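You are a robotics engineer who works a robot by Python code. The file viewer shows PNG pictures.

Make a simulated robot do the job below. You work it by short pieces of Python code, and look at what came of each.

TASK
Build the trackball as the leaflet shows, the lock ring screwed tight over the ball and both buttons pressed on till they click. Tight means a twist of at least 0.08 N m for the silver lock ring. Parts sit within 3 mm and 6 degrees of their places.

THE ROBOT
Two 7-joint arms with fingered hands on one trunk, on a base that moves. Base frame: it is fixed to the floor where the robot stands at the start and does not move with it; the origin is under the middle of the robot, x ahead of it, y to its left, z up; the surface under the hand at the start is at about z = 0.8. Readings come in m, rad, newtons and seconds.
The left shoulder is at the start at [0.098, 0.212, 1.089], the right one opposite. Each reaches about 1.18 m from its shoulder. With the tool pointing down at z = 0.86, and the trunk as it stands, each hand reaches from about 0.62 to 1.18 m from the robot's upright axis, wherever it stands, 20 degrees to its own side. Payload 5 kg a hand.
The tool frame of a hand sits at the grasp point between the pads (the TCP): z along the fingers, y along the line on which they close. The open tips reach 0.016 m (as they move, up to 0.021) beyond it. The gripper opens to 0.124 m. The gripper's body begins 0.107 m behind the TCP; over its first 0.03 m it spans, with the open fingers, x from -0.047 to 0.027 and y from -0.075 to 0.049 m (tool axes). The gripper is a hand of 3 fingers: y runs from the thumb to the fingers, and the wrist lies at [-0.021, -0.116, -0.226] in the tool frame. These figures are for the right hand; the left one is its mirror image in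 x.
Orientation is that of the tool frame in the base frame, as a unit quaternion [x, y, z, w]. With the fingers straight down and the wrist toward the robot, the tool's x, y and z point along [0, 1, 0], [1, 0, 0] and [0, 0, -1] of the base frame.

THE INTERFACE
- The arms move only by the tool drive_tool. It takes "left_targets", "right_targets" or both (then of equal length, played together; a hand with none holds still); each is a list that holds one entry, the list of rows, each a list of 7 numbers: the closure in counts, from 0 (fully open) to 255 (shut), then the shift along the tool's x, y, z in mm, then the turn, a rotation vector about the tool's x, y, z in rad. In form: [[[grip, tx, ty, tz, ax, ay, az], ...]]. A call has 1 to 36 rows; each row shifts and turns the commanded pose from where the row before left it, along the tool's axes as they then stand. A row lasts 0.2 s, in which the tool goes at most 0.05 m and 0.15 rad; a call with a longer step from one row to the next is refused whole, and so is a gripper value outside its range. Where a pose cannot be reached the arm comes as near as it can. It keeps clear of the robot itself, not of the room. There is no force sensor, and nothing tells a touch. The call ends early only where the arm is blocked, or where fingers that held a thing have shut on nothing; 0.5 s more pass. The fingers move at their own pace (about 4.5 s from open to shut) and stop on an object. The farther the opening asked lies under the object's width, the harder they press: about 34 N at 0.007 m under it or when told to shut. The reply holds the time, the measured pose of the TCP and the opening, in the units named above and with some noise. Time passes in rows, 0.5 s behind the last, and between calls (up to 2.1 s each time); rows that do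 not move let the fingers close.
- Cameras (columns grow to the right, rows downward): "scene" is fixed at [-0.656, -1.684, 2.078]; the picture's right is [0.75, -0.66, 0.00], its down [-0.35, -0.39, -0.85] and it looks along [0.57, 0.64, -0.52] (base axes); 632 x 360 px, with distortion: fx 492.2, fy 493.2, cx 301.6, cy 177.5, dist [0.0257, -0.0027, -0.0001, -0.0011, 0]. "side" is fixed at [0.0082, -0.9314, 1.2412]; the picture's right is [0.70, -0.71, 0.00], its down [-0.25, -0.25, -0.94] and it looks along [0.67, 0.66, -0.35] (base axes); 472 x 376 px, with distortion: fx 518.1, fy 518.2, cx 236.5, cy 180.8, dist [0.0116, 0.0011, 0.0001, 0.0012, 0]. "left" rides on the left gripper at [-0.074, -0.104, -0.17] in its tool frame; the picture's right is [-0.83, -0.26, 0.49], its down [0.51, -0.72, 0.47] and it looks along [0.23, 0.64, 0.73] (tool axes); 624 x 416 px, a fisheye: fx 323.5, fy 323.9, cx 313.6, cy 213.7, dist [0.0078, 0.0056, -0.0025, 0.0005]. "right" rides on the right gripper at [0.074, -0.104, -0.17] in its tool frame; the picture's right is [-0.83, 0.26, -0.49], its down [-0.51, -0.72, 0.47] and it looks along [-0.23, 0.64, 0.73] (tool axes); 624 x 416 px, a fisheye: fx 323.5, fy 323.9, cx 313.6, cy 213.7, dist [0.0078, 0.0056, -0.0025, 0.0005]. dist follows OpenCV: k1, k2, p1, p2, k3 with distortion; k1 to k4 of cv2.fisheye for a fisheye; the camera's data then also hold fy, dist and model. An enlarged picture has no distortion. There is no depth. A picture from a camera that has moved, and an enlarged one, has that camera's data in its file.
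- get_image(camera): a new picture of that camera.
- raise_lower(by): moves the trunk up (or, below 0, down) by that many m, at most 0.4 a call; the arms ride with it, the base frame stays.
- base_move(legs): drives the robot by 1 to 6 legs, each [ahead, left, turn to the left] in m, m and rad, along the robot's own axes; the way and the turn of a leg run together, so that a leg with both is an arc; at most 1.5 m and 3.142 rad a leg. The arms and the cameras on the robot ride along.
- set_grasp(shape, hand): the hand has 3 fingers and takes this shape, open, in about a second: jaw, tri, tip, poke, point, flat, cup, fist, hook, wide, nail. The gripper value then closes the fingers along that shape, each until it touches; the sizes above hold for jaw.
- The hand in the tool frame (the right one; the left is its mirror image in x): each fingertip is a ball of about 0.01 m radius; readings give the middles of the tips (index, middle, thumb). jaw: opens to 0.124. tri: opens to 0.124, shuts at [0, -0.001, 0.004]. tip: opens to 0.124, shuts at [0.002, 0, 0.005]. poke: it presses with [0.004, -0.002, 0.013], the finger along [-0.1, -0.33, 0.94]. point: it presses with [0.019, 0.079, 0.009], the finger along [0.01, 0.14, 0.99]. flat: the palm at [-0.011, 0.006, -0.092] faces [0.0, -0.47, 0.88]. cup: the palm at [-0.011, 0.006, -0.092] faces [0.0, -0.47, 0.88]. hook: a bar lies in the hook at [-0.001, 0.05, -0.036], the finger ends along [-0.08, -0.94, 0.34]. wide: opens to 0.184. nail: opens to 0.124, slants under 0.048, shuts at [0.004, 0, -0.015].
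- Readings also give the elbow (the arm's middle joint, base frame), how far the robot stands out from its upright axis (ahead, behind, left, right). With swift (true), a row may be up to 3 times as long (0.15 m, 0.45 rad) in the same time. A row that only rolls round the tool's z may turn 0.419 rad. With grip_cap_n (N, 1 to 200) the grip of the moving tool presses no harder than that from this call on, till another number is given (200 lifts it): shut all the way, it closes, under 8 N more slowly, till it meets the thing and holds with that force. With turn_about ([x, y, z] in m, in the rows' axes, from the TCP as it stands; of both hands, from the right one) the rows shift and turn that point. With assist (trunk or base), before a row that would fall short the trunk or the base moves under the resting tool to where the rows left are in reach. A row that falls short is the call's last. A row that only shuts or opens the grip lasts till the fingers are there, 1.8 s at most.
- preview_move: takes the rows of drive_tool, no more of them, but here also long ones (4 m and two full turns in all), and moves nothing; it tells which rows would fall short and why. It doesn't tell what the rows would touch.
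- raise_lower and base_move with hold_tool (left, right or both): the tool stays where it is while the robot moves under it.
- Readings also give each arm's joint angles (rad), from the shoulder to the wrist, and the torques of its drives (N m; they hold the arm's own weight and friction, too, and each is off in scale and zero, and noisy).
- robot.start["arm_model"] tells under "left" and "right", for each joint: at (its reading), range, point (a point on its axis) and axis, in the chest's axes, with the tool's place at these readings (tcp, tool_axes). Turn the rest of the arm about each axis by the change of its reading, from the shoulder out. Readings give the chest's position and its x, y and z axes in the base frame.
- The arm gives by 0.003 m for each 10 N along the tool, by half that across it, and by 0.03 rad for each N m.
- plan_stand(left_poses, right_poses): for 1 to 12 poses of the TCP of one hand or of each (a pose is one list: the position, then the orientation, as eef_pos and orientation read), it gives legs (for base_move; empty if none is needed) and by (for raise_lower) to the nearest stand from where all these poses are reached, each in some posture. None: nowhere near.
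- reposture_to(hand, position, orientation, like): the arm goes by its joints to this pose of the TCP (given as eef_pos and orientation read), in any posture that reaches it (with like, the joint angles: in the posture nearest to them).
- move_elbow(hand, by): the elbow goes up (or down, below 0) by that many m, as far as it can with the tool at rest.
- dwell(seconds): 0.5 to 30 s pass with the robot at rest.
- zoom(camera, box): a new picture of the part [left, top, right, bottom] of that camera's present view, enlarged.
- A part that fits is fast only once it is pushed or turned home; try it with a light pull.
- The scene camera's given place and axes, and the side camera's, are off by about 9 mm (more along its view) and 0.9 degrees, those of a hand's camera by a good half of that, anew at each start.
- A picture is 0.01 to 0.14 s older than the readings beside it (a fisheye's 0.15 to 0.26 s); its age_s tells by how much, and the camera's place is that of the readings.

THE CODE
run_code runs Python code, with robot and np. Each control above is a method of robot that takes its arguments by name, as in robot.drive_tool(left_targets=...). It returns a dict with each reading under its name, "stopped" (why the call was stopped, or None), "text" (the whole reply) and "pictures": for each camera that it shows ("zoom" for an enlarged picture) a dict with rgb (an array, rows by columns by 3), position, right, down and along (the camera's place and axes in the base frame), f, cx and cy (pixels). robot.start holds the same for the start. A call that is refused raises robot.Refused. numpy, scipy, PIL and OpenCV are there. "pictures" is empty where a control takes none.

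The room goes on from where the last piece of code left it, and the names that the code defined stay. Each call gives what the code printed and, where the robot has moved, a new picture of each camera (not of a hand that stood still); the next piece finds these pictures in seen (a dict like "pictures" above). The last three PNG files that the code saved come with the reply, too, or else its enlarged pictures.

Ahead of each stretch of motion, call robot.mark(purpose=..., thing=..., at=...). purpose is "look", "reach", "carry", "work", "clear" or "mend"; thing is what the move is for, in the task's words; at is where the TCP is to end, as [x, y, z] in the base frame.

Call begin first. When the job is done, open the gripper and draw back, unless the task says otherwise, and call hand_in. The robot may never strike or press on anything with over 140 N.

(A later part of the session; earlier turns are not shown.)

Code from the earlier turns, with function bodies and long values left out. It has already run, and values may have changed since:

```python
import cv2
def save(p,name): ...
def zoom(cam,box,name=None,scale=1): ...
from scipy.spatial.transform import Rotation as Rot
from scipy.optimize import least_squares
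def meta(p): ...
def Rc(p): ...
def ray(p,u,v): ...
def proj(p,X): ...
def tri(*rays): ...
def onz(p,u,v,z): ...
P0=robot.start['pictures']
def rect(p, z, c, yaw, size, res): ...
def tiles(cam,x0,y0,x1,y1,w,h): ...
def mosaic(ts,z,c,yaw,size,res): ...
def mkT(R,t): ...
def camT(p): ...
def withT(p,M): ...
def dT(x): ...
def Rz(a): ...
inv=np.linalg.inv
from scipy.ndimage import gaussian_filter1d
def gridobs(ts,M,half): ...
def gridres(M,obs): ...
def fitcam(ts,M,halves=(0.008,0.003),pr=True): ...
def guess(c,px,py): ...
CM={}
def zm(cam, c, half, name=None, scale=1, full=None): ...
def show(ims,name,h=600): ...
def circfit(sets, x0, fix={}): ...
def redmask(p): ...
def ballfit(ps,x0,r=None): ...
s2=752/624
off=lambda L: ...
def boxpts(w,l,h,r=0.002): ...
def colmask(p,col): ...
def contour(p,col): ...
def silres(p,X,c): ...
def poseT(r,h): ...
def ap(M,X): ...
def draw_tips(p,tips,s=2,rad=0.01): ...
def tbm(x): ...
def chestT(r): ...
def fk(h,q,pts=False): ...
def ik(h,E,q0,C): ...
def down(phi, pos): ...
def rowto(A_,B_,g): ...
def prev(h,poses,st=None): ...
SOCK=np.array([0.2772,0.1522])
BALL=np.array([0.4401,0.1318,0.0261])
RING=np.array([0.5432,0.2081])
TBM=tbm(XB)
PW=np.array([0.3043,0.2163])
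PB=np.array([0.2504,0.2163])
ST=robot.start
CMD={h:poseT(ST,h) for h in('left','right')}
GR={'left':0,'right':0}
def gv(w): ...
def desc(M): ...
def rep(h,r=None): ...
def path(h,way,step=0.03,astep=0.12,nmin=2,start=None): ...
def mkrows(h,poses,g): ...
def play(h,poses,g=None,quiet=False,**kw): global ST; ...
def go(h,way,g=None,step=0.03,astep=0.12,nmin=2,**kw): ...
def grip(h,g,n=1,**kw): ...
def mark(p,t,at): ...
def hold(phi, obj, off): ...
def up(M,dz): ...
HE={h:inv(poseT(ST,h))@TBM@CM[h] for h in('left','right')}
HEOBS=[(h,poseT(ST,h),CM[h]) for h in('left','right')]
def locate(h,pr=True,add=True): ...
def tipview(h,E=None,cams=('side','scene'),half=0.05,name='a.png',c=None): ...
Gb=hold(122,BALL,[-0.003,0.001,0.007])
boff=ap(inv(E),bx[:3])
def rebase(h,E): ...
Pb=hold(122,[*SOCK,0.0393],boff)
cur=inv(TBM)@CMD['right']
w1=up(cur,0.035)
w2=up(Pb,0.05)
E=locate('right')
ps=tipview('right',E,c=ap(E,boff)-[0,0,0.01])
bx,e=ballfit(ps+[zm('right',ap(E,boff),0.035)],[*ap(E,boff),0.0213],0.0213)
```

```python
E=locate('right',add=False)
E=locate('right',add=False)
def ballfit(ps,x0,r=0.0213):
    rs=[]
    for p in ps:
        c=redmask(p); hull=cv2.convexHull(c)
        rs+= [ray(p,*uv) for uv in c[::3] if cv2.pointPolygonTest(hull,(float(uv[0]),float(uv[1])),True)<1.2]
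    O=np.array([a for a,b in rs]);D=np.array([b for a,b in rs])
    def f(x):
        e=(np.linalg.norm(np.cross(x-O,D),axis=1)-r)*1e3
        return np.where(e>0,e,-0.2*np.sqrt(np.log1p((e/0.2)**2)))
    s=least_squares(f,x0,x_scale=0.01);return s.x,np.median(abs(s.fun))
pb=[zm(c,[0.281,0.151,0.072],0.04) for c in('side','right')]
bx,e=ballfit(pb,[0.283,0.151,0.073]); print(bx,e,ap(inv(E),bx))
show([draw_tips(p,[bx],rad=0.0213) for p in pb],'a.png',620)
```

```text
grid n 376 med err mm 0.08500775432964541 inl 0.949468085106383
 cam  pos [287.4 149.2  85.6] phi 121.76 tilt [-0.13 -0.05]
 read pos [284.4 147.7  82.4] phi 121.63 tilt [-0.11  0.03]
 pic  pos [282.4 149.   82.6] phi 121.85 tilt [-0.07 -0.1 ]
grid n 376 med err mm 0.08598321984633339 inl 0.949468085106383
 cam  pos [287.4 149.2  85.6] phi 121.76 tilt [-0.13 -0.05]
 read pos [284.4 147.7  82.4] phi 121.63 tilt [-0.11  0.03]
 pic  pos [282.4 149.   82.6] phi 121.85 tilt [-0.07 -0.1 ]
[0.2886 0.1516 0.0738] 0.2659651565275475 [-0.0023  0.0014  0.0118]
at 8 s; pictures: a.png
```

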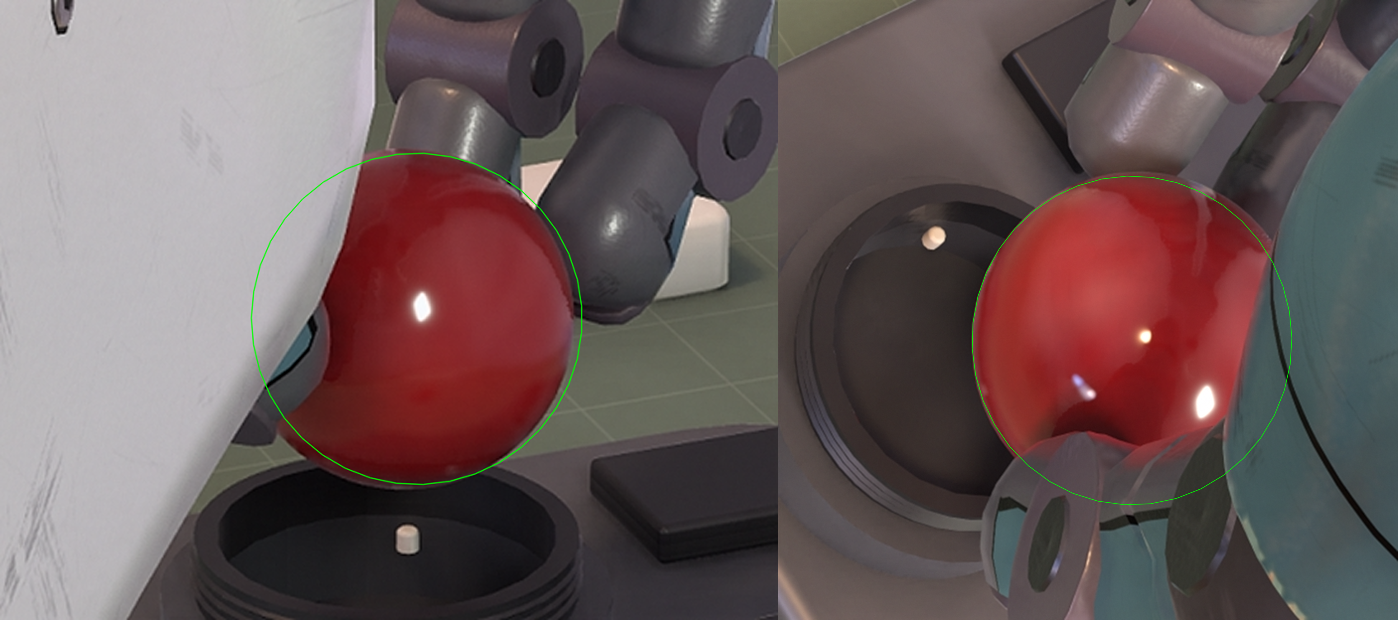

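```python
HEOBS=[o for i,o in enumerate(HEOBS) if i in(0,1,3)]
def go(h,way,g=None,step=0.03,astep=0.12,nmin=2,settle=2,**kw):
    P=path(h,way,step,astep,nmin); return play(h,P+[P[-1]]*settle,g,**kw)
boff=np.array([-0.003,0.001,0.0115])
Pb=hold(122,[*SOCK,0.0393],boff)
go('right',[up(Pb,0.02),up(Pb,0.004)],None,step=0.012)
E=locate('right')
pb=[zm(c,[*SOCK,0.045],0.04) for c in('side','right')]
bx,e=ballfit(pb,ap(E,boff)); print(bx,e,ap(inv(E),bx))
show([draw_tips(p,[bx],rad=0.0213) for p in pb],'a.png',620)
```

```text
t 9.0 stopped None
 meas pos [276.8 151.8  54.1] phi 121.80 tilt [-0.11  0.03]
 cmd  pos [275.2 149.8  54.8] phi 122.00 tilt [0. 0.]
 w 0.036 tips [[8.4, 26.8, 4.5], [-15.8, 26.4, 4.3], [0.4, -29.2, 3.3]]
 q [ 1.061  1.527 -0.407  2.381  1.133 -1.119  0.763] tau [14.76 28.55 18.81 -1.12 -1.03  0.71 -0.28] elbow [ 0.762 -0.118  0.257] chest [ 0.0811 -0.0003  1.1006]
grid n 342 med err mm 0.07995235273917933 inl 0.9444444444444444
 cam  pos [276.6 151.4  55.5] phi 121.89 tilt [-0.16 -0.  ]
 read pos [276.8 151.8  54.1] phi 121.80 tilt [-0.11  0.03]
 pic  pos [277.1 151.6  53.6] phi 121.89 tilt [0.01 0.09]
[0.2774 0.154  0.044 ] 0.11942481162194665 [-0.002   0.0018  0.0114]
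at 9 s; pictures: scene, right, side, a.png
```

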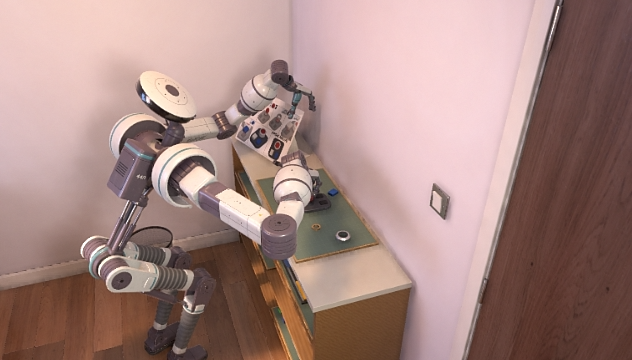

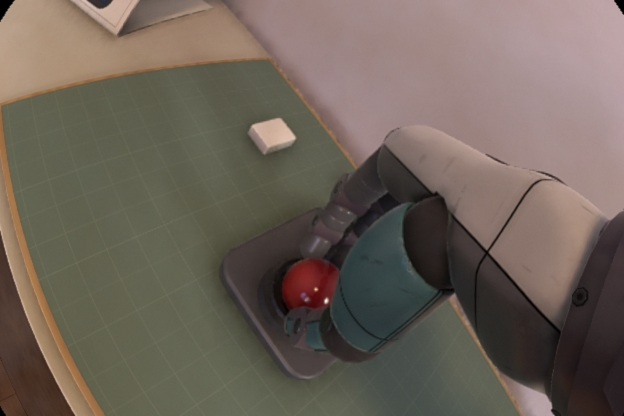

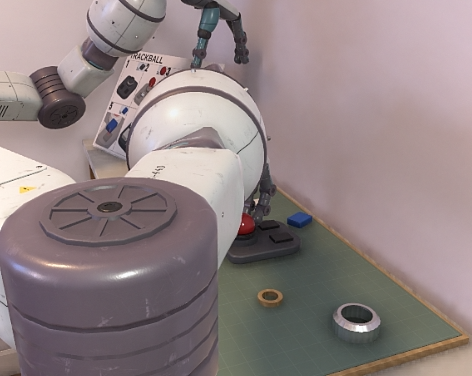

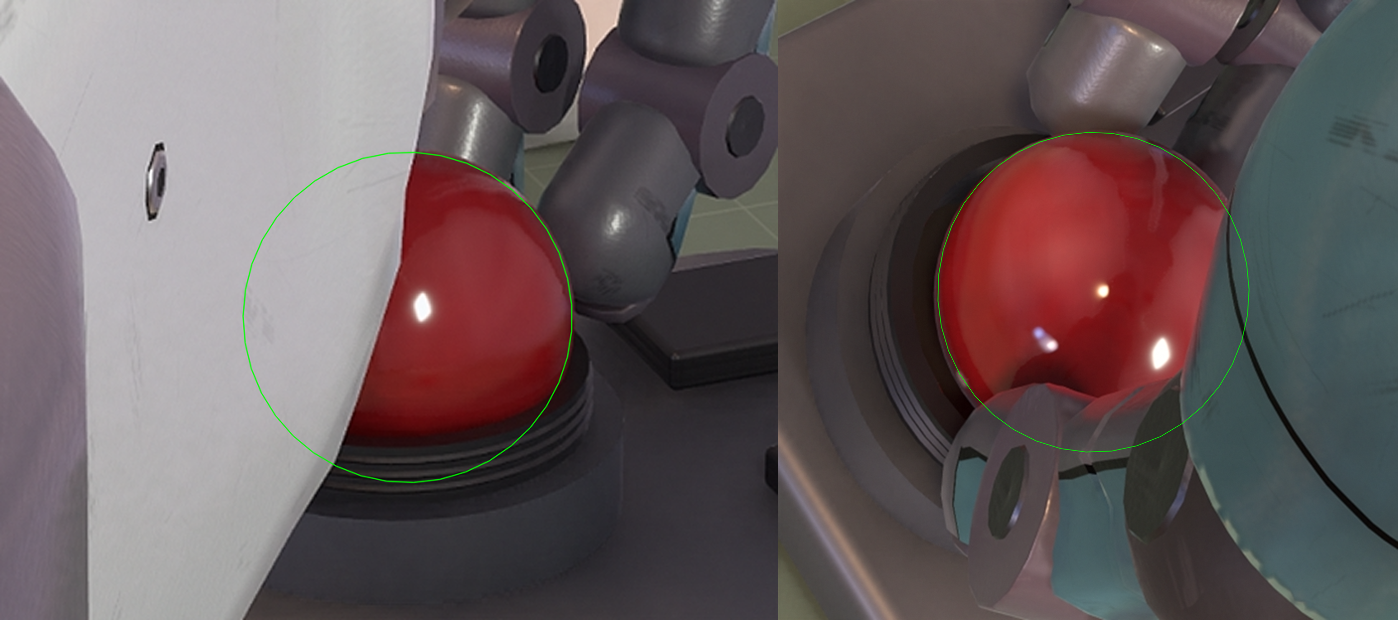

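```python
rebase('right',E)
cur=inv(TBM)@CMD['right']; t=cur.copy(); t[:3,3]+=[0,-0.0013,-0.0015]
mark('clear','ball',up(t,0.04)[:3,3])
play('right',[t,t,t,t],[GR['right'],GR['right'],gv(0.05),gv(0.05)])
roff=np.array([-0.003,0.001,0.018])
Gr=hold(140,[*RING,0],roff)
mark('reach','silver lock ring',Gr[:3,3])
w2=hold(135,[RING[0]-0.07,RING[1]-0.015,0.075],roff)
go('right',[up(t,0.035),w2,up(Gr,0.035)],gv(0.076),step=0.035)
E=locate('right')
pb=[zm(c,[*SOCK,0.04],0.04) for c in('side','scene','right')]
bx,e=ballfit(pb,[*SOCK,0.04]); print(bx,e)
show([draw_tips(p,[bx],rad=0.0213) for p in pb],'a.png',480)
```

```text
t 10.9 stopped None
 meas pos [278.6 149.5  53.8] phi 121.80 tilt [-0.11  0.03]
 cmd  pos [276.6 150.1  54. ] phi 122.00 tilt [0. 0.]
 w 0.0507 tips [[8.2, 35.5, 4.8], [-15.9, 33.9, 4.6], [0.1, -36.2, 1.8]]
 q [ 1.058  1.531 -0.407  2.384  1.131 -1.115  0.768] tau [15.28 27.43 18.7  -0.83 -0.67  0.93 -0.14] elbow [ 0.762 -0.121  0.259] chest [ 0.0812 -0.0006  1.1005]
t 13.7 stopped None
 meas pos [543.6 202.6  54.7] phi 140.04 tilt [-0.19  0.26]
 cmd  pos [542.  205.2  53. ] phi 140.00 tilt [0. 0.]
 w 0.0732 tips [[7.9, 46.2, 4.4], [-16.3, 47.0, 5.0], [-0.4, -49.0, 3.0]]
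 q [ 1.429  1.957 -1.044  1.944  2.15  -0.724 -0.661] tau [ 5.68 28.06 20.51 -3.58  0.74  0.99 -0.21] elbow [ 0.795 -0.259  0.397] chest [ 0.0813 -0.0005  1.1002]
grid n 470 med err mm 0.09362959693087064 inl 0.9659574468085106
 cam  pos [543.2 203.1  54.2] phi 140.14 tilt [-0.32  0.16]
 read pos [543.6 202.6  54.7] phi 140.04 tilt [-0.19  0.26]
 pic  pos [542.4 203.4  54.2] phi 140.08 tilt [-0.14  0.25]
Traceback (most recent call last):
  File "code21", line 12, in <module>
    bx,e=ballfit(pb,[*SOCK,0.04]); print(bx,e)
         ~~~~~~~^^^^^^^^^^^^^^^^^
  File "code19", line 6, in ballfit
    c=redmask(p); hull=cv2.convexHull(c)
  File "code10", line 24, in redmask
    c=max(cv2.findContours(m,cv2.RETR_EXTERNAL,cv2.CHAIN_APPROX_NONE)[0],key=cv2.contourArea)[:,0]
      ~~~^^^^^^^^^^^^^^^^^^^^^^^^^^^^^^^^^^^^^^^^^^^^^^^^^^^^^^^^^^^^^^^^^^^^^^^^^^^^^^^^^^^^
ValueError: max() iterable argument is empty
at 14 s; pictures: scene, right, side, 157_zoom.png, 158_zoom.png, 159_zoom.png
```

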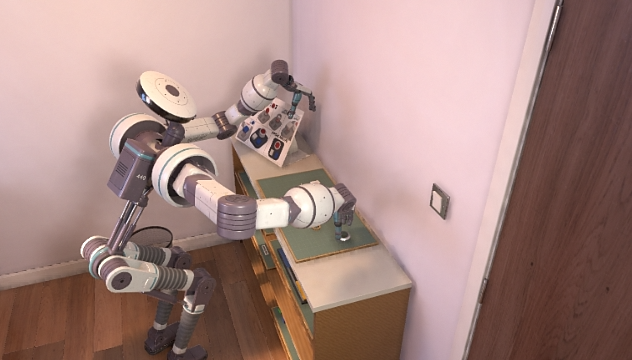

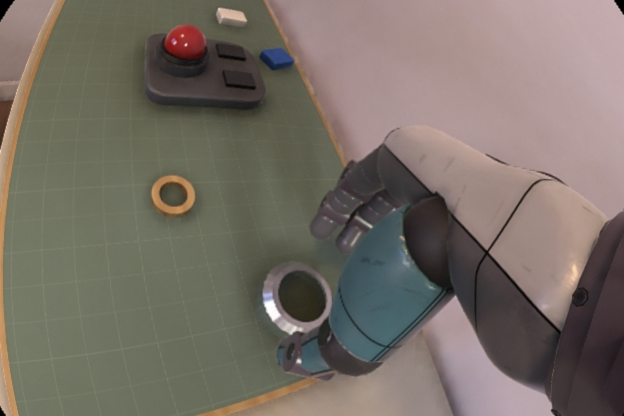

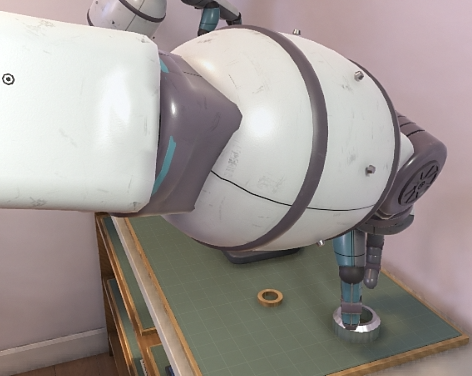

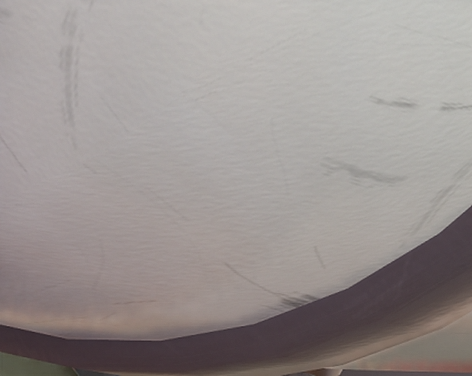

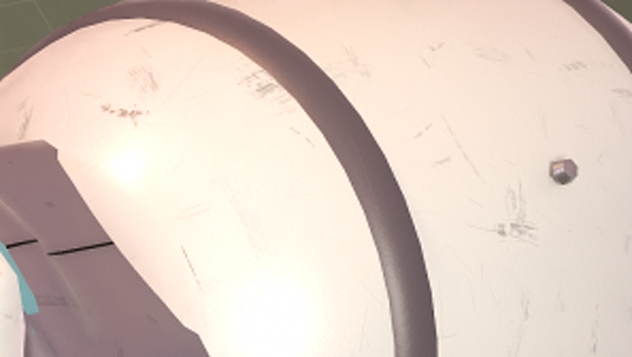

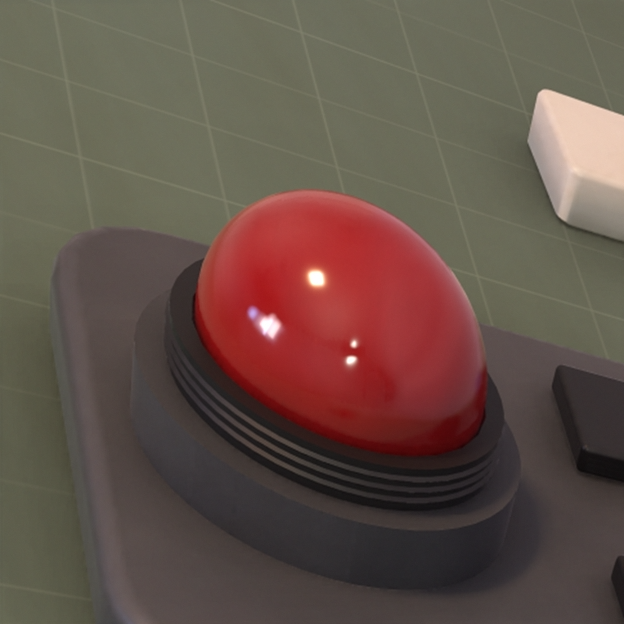

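```python
def circ(c,z,r,n=72):
    th=np.linspace(0,2*np.pi,n); return np.stack([c[0]+r*np.cos(th),c[1]+r*np.sin(th),np.full(n,z)],1)
def rectp(c,z,w,l,a=0):
    return np.array([[-w,-l,0],[w,-l,0],[w,l,0],[-w,l,0],[-w,-l,0]])/2@Rz(a).T+[c[0],c[1],z]
def draw(p,curves,s=2,col=(0,255,0),gain=1):
    im=cv2.resize((p['rgb'].astype(float)*gain).clip(0,255).astype(np.uint8),None,fx=s,fy=s,interpolation=cv2.INTER_CUBIC)
    for X in curves:
        uv=(proj(p,X)+.5)*s-.5; cv2.polylines(im,[np.round(uv*16).astype(np.int32)],False,col,1,cv2.LINE_AA,4)
    return im
def house(): return [circ(SOCK,0.038,0.0254),circ(SOCK,0.030,0.030),circ(SOCK,0.018,0.030),rectp(PW,0.0233,0.0245,0.0345),rectp(PB,0.0233,0.0245,0.0345)]
print(ballfit(pb[2:],[*SOCK,0.04]))
ph=zm('right',[0.277,0.18,0.03],0.06)
show([draw(ph,house(),gain=1.5)],'b.png',1000)
rebase('right',E)
Gr=hold(140,[*RING,0],[-0.0035,0.0005,0.0178])
go('right',[up(Gr,0.02),Gr],None,step=0.016,settle=0)
grip('right',gv(0.046),grip_cap_n=10)
E=locate('right')
pr_=[zm(c,[*RING,0.018],0.045) for c in('side','right')]
show([draw(p,[circ(RING,0.0237,0.025),circ(RING,0.0237,0.0204)]) for p in pr_],'a.png',752)
```

```text
(array([0.2851, 0.1502, 0.044 ]), np.float64(0.1873320522395442))
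t 14.8 stopped None
 meas pos [542.4 205.4  16. ] phi 140.04 tilt [-0.19  0.26]
 cmd  pos [541.3 205.1  17.8] phi 140.00 tilt [0. 0.]
 w 0.0732 tips [[7.9, 46.2, 4.4], [-16.3, 47.0, 5.0], [-0.4, -49.0, 3.0]]
 q [ 1.41   1.925 -1.093  1.939  2.129 -0.661 -0.677] tau [ 6.34 27.71 19.96 -3.3   0.75  1.05 -0.16] elbow [ 0.796 -0.246  0.382] chest [ 0.0812 -0.0006  1.1002]
t 16.1 stopped None
 meas pos [542.5 205.5  16.3] phi 140.04 tilt [-0.1   0.13]
 cmd  pos [541.3 205.1  17.8] phi 140.00 tilt [0. 0.]
 w 0.0526 tips [[8.7, 35.4, 4.1], [-16.3, 35.6, 3.9], [0.1, -37.3, 2.8]]
 q [ 1.408  1.925 -1.089  1.937  2.126 -0.663 -0.674] tau [ 6.95 27.41 19.64 -2.69  0.87  1.02 -0.18] elbow [ 0.795 -0.245  0.386] chest [ 0.0812 -0.0005  1.1002]
grid n 367 med err mm 0.09324308333541476 inl 0.9645776566757494
 cam  pos [540.8 205.9  16.7] phi 140.04 tilt [0.04 0.03]
 read pos [542.5 205.5  16.3] phi 140.04 tilt [-0.1   0.13]
 pic  pos [540.3 206.2  15.5] phi 140.08 tilt [0.   0.04]
at 16 s; pictures: scene, right, side, b.png, a.png
```

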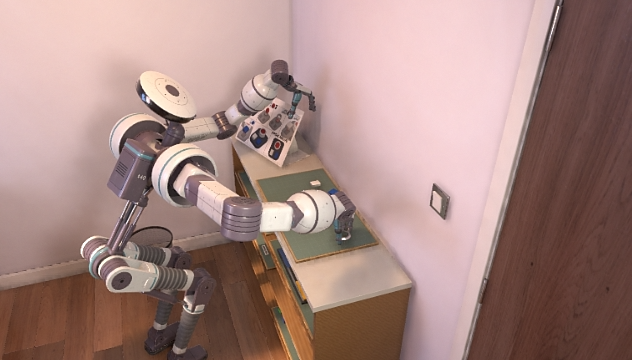

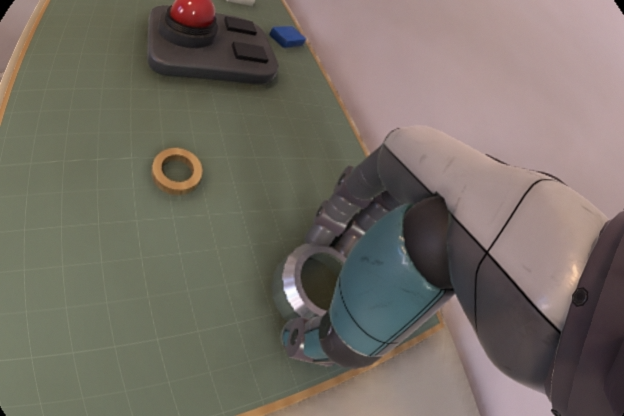

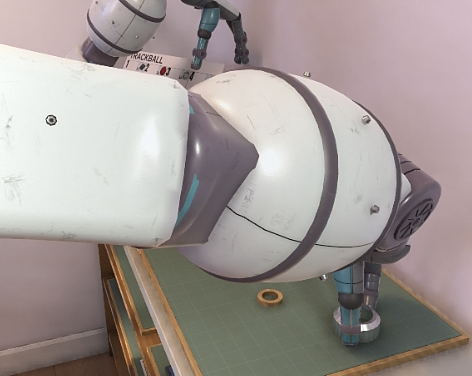

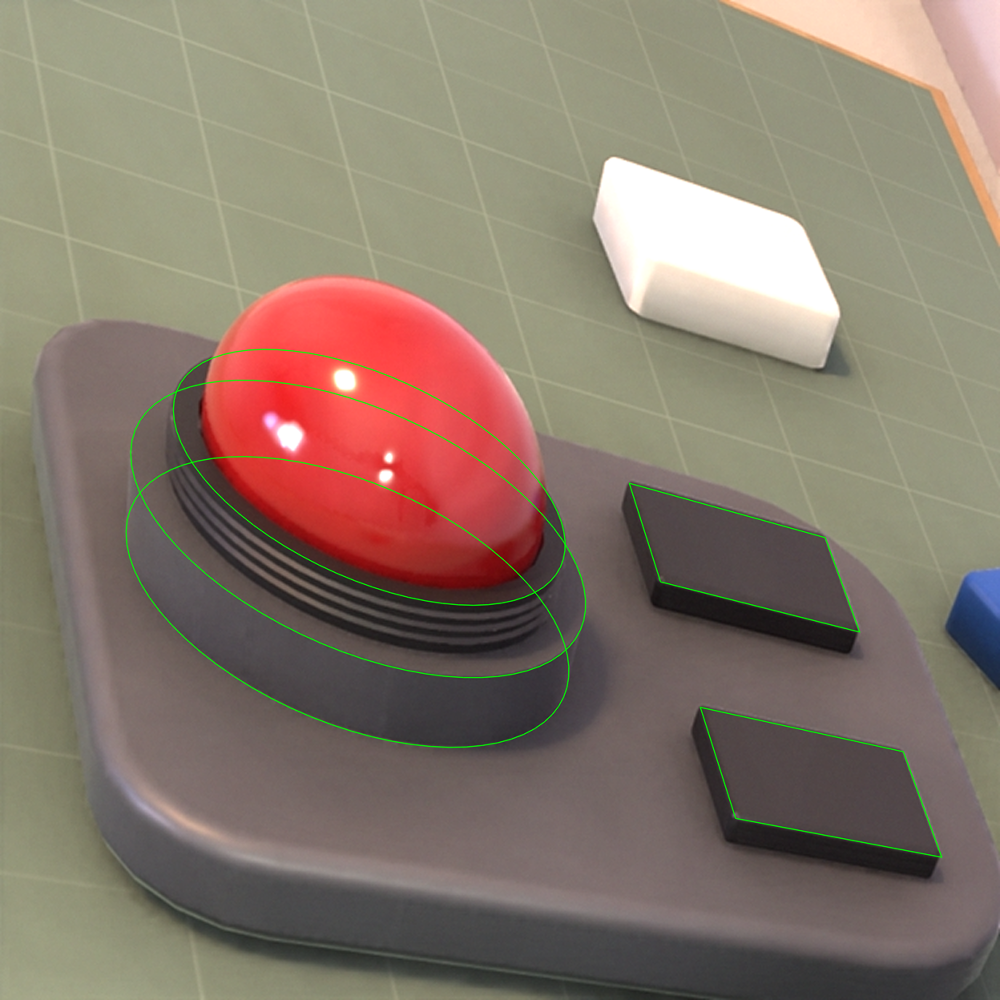

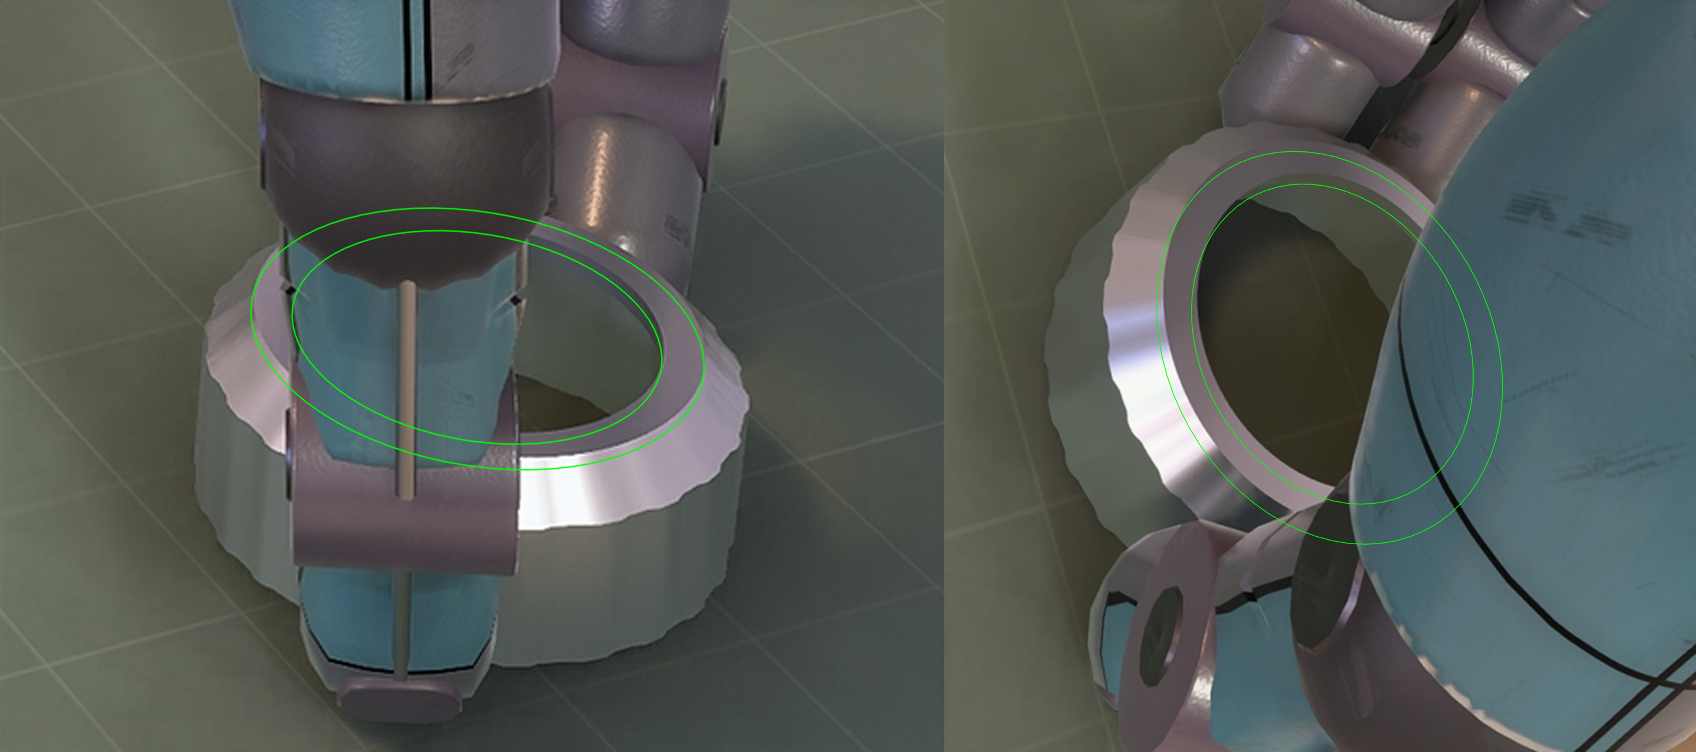

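```python
def circ3(sets,x0,tilt_sigma=None):
    # sets: (pic, pts, scale, height, radius) ; x = centre of the ring's foot + tilt
    def f(x):
        M=mkT(Rot.from_rotvec([x[3],x[4],0]).as_matrix(),x[:3]); Mi=inv(M); r=[]
        for p,pts,s,hh,rad in sets:
            for u,v in pts:
                o,d=ray(p,(u+.5)/s-.5,(v+.5)/s-.5); o=ap(Mi,o); d=Mi[:3,:3]@d; X=o+d*(hh-o[2])/d[2]; r.append((np.hypot(*X[:2])-rad)*1e3)
        if tilt_sigma: r+=list(x[3:5]/tilt_sigma*0.1)
        return r
    s=least_squares(f,x0,x_scale=[.01,.01,.01,.3,.3],loss='cauchy',f_scale=0.15); return s.x,np.round(s.fun,2)
x,e=circ3([(pr_[0],[(560,428),(620,408),(662,350),(640,295),(570,243)],2,0.0237,0.0204),(pr_[0],[(530,457),(600,449),(680,409),(704,355),(253,300)],2,0.0237,0.025),
 (pr_[1],off([(1198,295),(1225,203),(1310,173),(1400,212),(1230,405),(1320,484)]),s2,0.0237,0.0204),(pr_[1],off([(1164,300),(1175,370),(1216,454),(1290,516)]),s2,0.0237,0.025)],[*RING,0,0,0])
print(x,e); roff=ap(inv(E),x[:3]); print('ring in tool',roff)
rebase('right',E)
Pr=hold(185,[*SOCK,0.038],roff)
mark('carry','silver lock ring',Pr[:3,3])
cur=inv(TBM)@CMD['right']
go('right',[up(cur,0.04),hold(165,[0.39,0.175,0.078],roff),up(Pr,0.028)],None,step=0.03)
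E=locate('right')
c=ap(E,roff)
pr_=[zm(k,c+[0,0,0.0],0.055) for k in('right','scene')]
show([draw(p,house()+[circ(c,c[2]+0.0237,0.025),circ(c,c[2]+0.0237,0.0204)]) for p in pr_[:1]],'a.png',1248)
```

```text
[ 0.542   0.2085  0.0013 -0.0049  0.0167] [ 0.02 -0.04  0.02 -0.1   0.06  0.   -0.02  0.02 -0.01 -0.14  0.04  0.9  -0.03 -0.67 -0.2  -0.13 -0.05  0.05  0.48  0.36]
ring in tool [-0.0027  0.0007  0.0154]
t 19.3 stopped None
 meas pos [279.  151.3  80.1] phi -174.96 tilt [0.17 0.28]
 cmd  pos [278.2 149.5  81.4] phi -175.00 tilt [0. 0.]
 w 0.0524 tips [[8.7, 35.4, 4.1], [-15.1, 36.1, 5.1], [0.1, -37.3, 2.8]]
 q [ 1.506  1.44  -0.756  2.075  1.96  -1.211 -0.707] tau [18.94 20.71 20.4  -0.28  1.17  1.02 -0.28] elbow [ 0.743 -0.084  0.241] chest [0.0821 0.0004 1.1003]
grid n 236 med err mm 0.09717455227756244 inl 0.9703389830508474
 cam  pos [278.2 152.4  81.1] phi -174.89 tilt [0.22 0.37]
 read pos [279.  151.3  80.1] phi -174.96 tilt [0.17 0.28]
 pic  pos [279.4 152.3  80.3] phi -174.90 tilt [0.1  0.25]
at 19 s; pictures: scene, right, side, a.png
```

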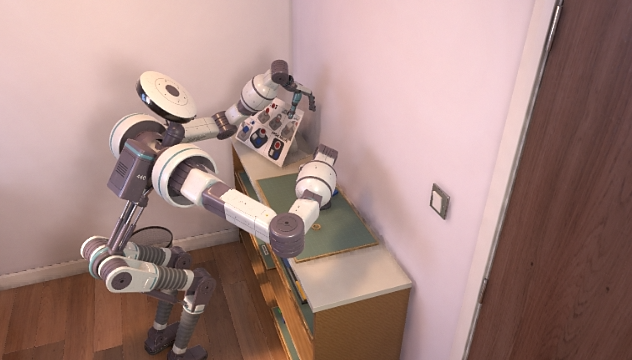

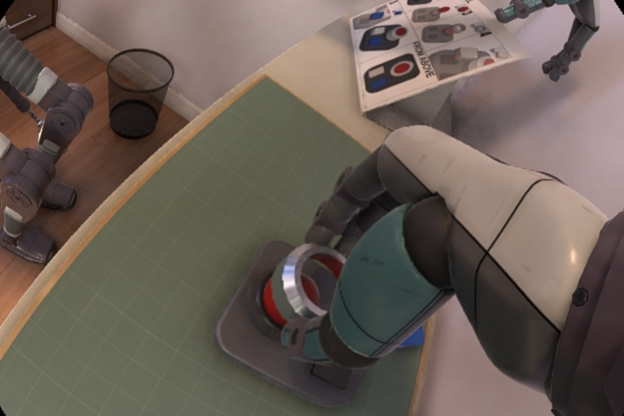

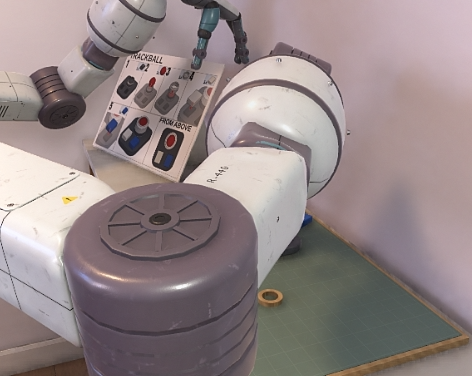

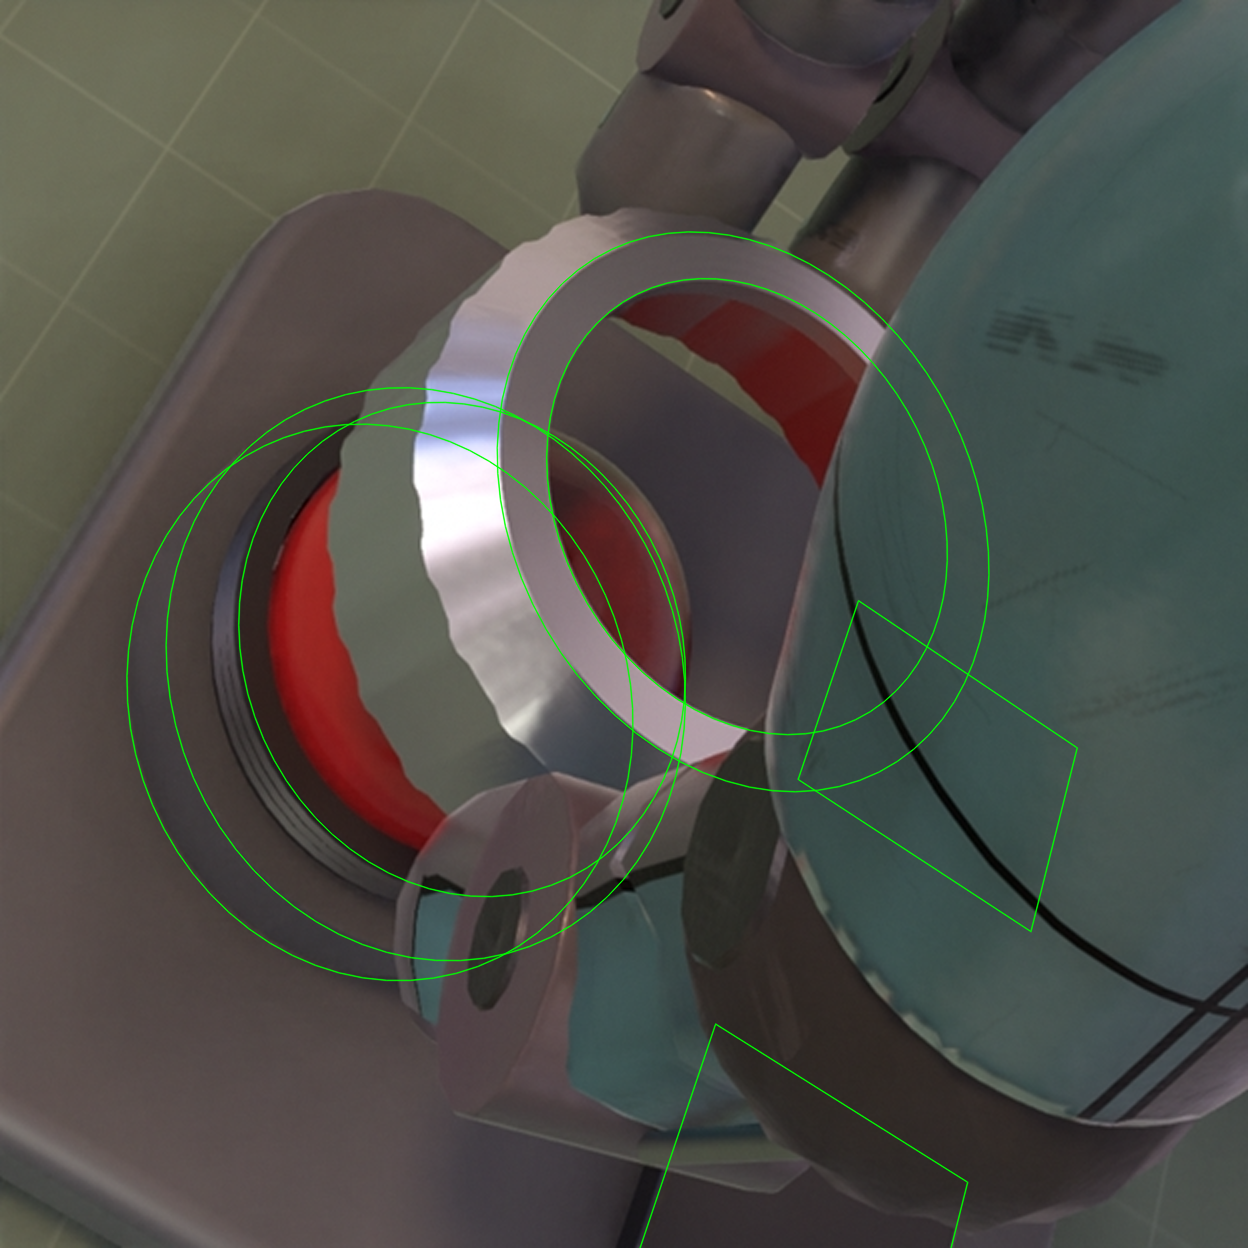

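```python
def edges(p,X,half=5,minmag=3):
    im=cv2.GaussianBlur(p['rgb'].astype(np.float32),(0,0),0.7); uv=proj(p,X); t=np.gradient(uv,axis=0); t/=np.linalg.norm(t,axis=1)[:,None]; n=np.stack([-t[:,1],t[:,0]],1)
    s=np.arange(-half,half+.01,0.25); P=(uv[:,None]+n[:,None]*s[None,:,None]).astype(np.float32)
    pr=cv2.remap(im,P[...,0],P[...,1],cv2.INTER_CUBIC); g=np.linalg.norm(gaussian_filter1d(pr,3,axis=1,order=1),axis=2)*4
    k=g.argmax(1); ok=(k>1)&(k<len(s)-2)&(g.max(1)>minmag)
    return [tuple(P[i,k[i]]) for i in range(len(X)) if ok[i]]
def ringM(x): return mkT(Rot.from_rotvec([x[3],x[4],0]).as_matrix(),x[:3])
def ringfit(p,E,x0,ts=0.02):
    x=np.array(x0,float); y=E[:3,1]; ph=np.arctan2(y[1],y[0])
    th=ph+np.radians(np.linspace(-25,160,60))
    for half in(8,4,3):
        sets=[]
        for rad in(0.0204,0.025):
            X=ap(ringM(x),np.stack([rad*np.cos(th),rad*np.sin(th),0*th+0.0237],1)); sets.append((p,edges(p,X,half),1,0.0237,rad))
        x,e=circ3(sets,x,ts)
    print('ring',(x[:3]*1e3).round(2),'tilt deg',np.degrees(x[3:]).round(2),'n',len(e),'med',np.median(abs(e)),'in tool',(ap(inv(E),x[:3])*1e3).round(2))
    return x
def ringview(E,x0=None,name='a.png'):
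    c=ap(E,roff); p=zm('right',[*SOCK,c[2]+0.003],0.052)
    x=ringfit(p,E,[*c,0,0] if x0 is None else x0); M=ringM(x)
    show([draw(p,house()[1:3]+[ap(M,circ([0,0],0.0237,0.0204)),ap(M,circ([0,0],0,0.0303))],gain=1.4),draw(p,[],gain=1.4)],name,900); return x
x=ringfit(pr_[0],E,[*c,0,0])
rebase('right',E)
Pr=hold(185,[*SOCK,0.038],roff)
go('right',[up(Pr,0.018),up(Pr,0.002)],None,step=0.012)
E=locate('right'); print(ap(E,roff))
x=ringview(E)
```

```text
ring [275.55 155.73  62.84] tilt deg [-0.68 -0.03] n 119 med 0.01 in tool [-3.45  2.46 18.31]
t 20.6 stopped None
 meas pos [278.3 146.5  55.1] phi -174.96 tilt [0.17 0.28]
 cmd  pos [278.2 149.5  55.4] phi -175.00 tilt [0. 0.]
 w 0.052 tips [[8.7, 35.4, 4.1], [-15.1, 36.1, 5.1], [0.1, -37.3, 2.8]]
 q [ 1.464  1.45  -0.773  2.087  1.943 -1.162 -0.724] tau [17.46 22.72 19.74 -0.19  1.18  0.92 -0.15] elbow [ 0.746 -0.091  0.243] chest [0.0824 0.0005 1.1003]
grid n 228 med err mm 0.09592082466203244 inl 0.9473684210526315
 cam  pos [278.2 147.8  56.5] phi -174.95 tilt [0.16 0.27]
 read pos [278.3 146.5  55.1] phi -174.96 tilt [0.17 0.28]
 pic  pos [278.5 147.9  55. ] phi -174.97 tilt [0.11 0.39]
[0.2773 0.1505 0.0411]
ring [276.07 150.95  38.72] tilt deg [-0.77 -0.09] n 119 med 0.0 in tool [-3.28  1.93 17.75]
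at 21 s; pictures: scene, right, side, a.png
```

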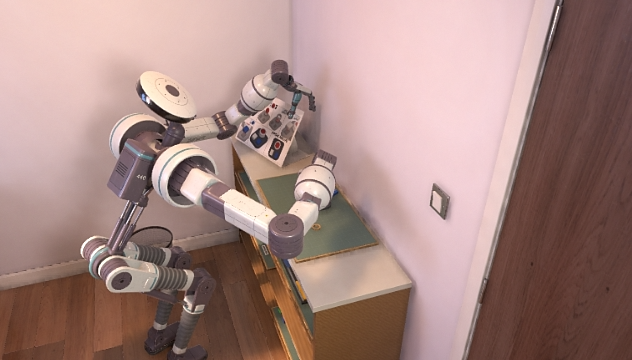

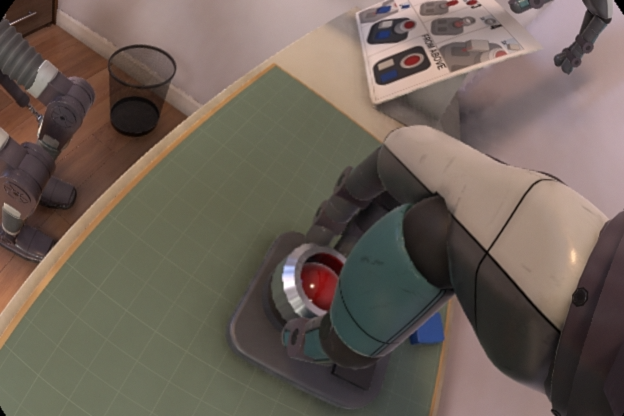

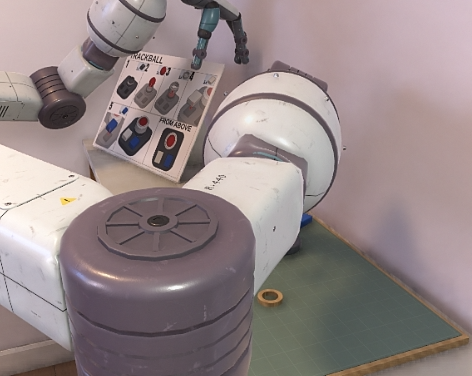

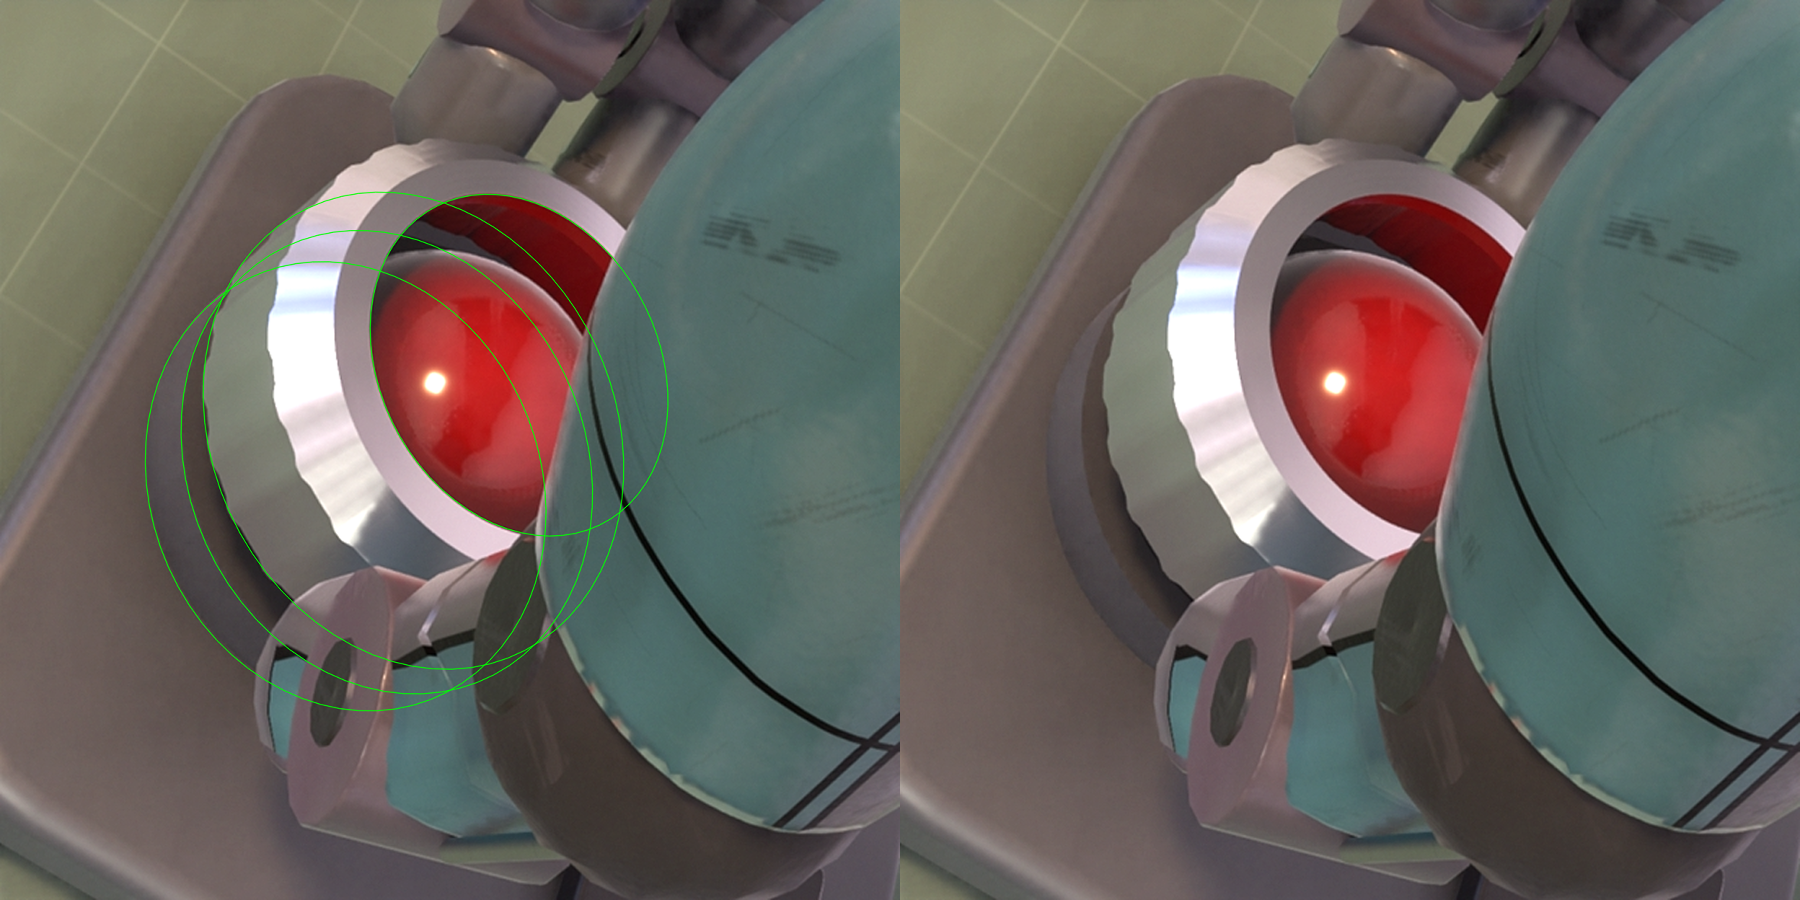

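```python
roff=np.array([-0.0029,0.0012,0.0163])
rebase('right',E)
Pr=hold(185,[*SOCK,0.038],roff)
play('right',[up(Pr,0.0015),up(Pr,0.0),up(Pr,-0.0015),up(Pr,-0.003),up(Pr,-0.003),up(Pr,-0.003)])
E=locate('right'); print(ap(E,roff))
x=ringview(E)
```

```text
t 21.9 stopped None
 meas pos [279.4 147.7  50.6] phi -174.96 tilt [0.06 0.25]
 cmd  pos [278.6 149.4  51.3] phi -175.00 tilt [0. 0.]
 w 0.0519 tips [[8.7, 35.4, 4.1], [-14.9, 36.0, 4.2], [-0.1, -37.1, 4.1]]
 q [ 1.456  1.45  -0.777  2.082  1.941 -1.152 -0.737] tau [18.17 23.14 20.74 -0.4   0.84  0.81 -0.22] elbow [ 0.744 -0.093  0.239] chest [0.0823 0.0007 1.1003]
grid n 225 med err mm 0.09253242457779587 inl 0.9422222222222222
 cam  pos [278.7 150.   50.7] phi -174.95 tilt [0.06 0.3 ]
 read pos [279.4 147.7  50.6] phi -174.96 tilt [0.06 0.25]
 pic  pos [278.2 150.6  50.3] phi -174.93 tilt [0.07 0.33]
[0.2773 0.1529 0.0344]
ring [276.14 152.96  32.55] tilt deg [-0.04  0.56] n 119 med 0.0 in tool [-3.1   2.31 18.13]
at 22 s; pictures: scene, right, side, a.png
```

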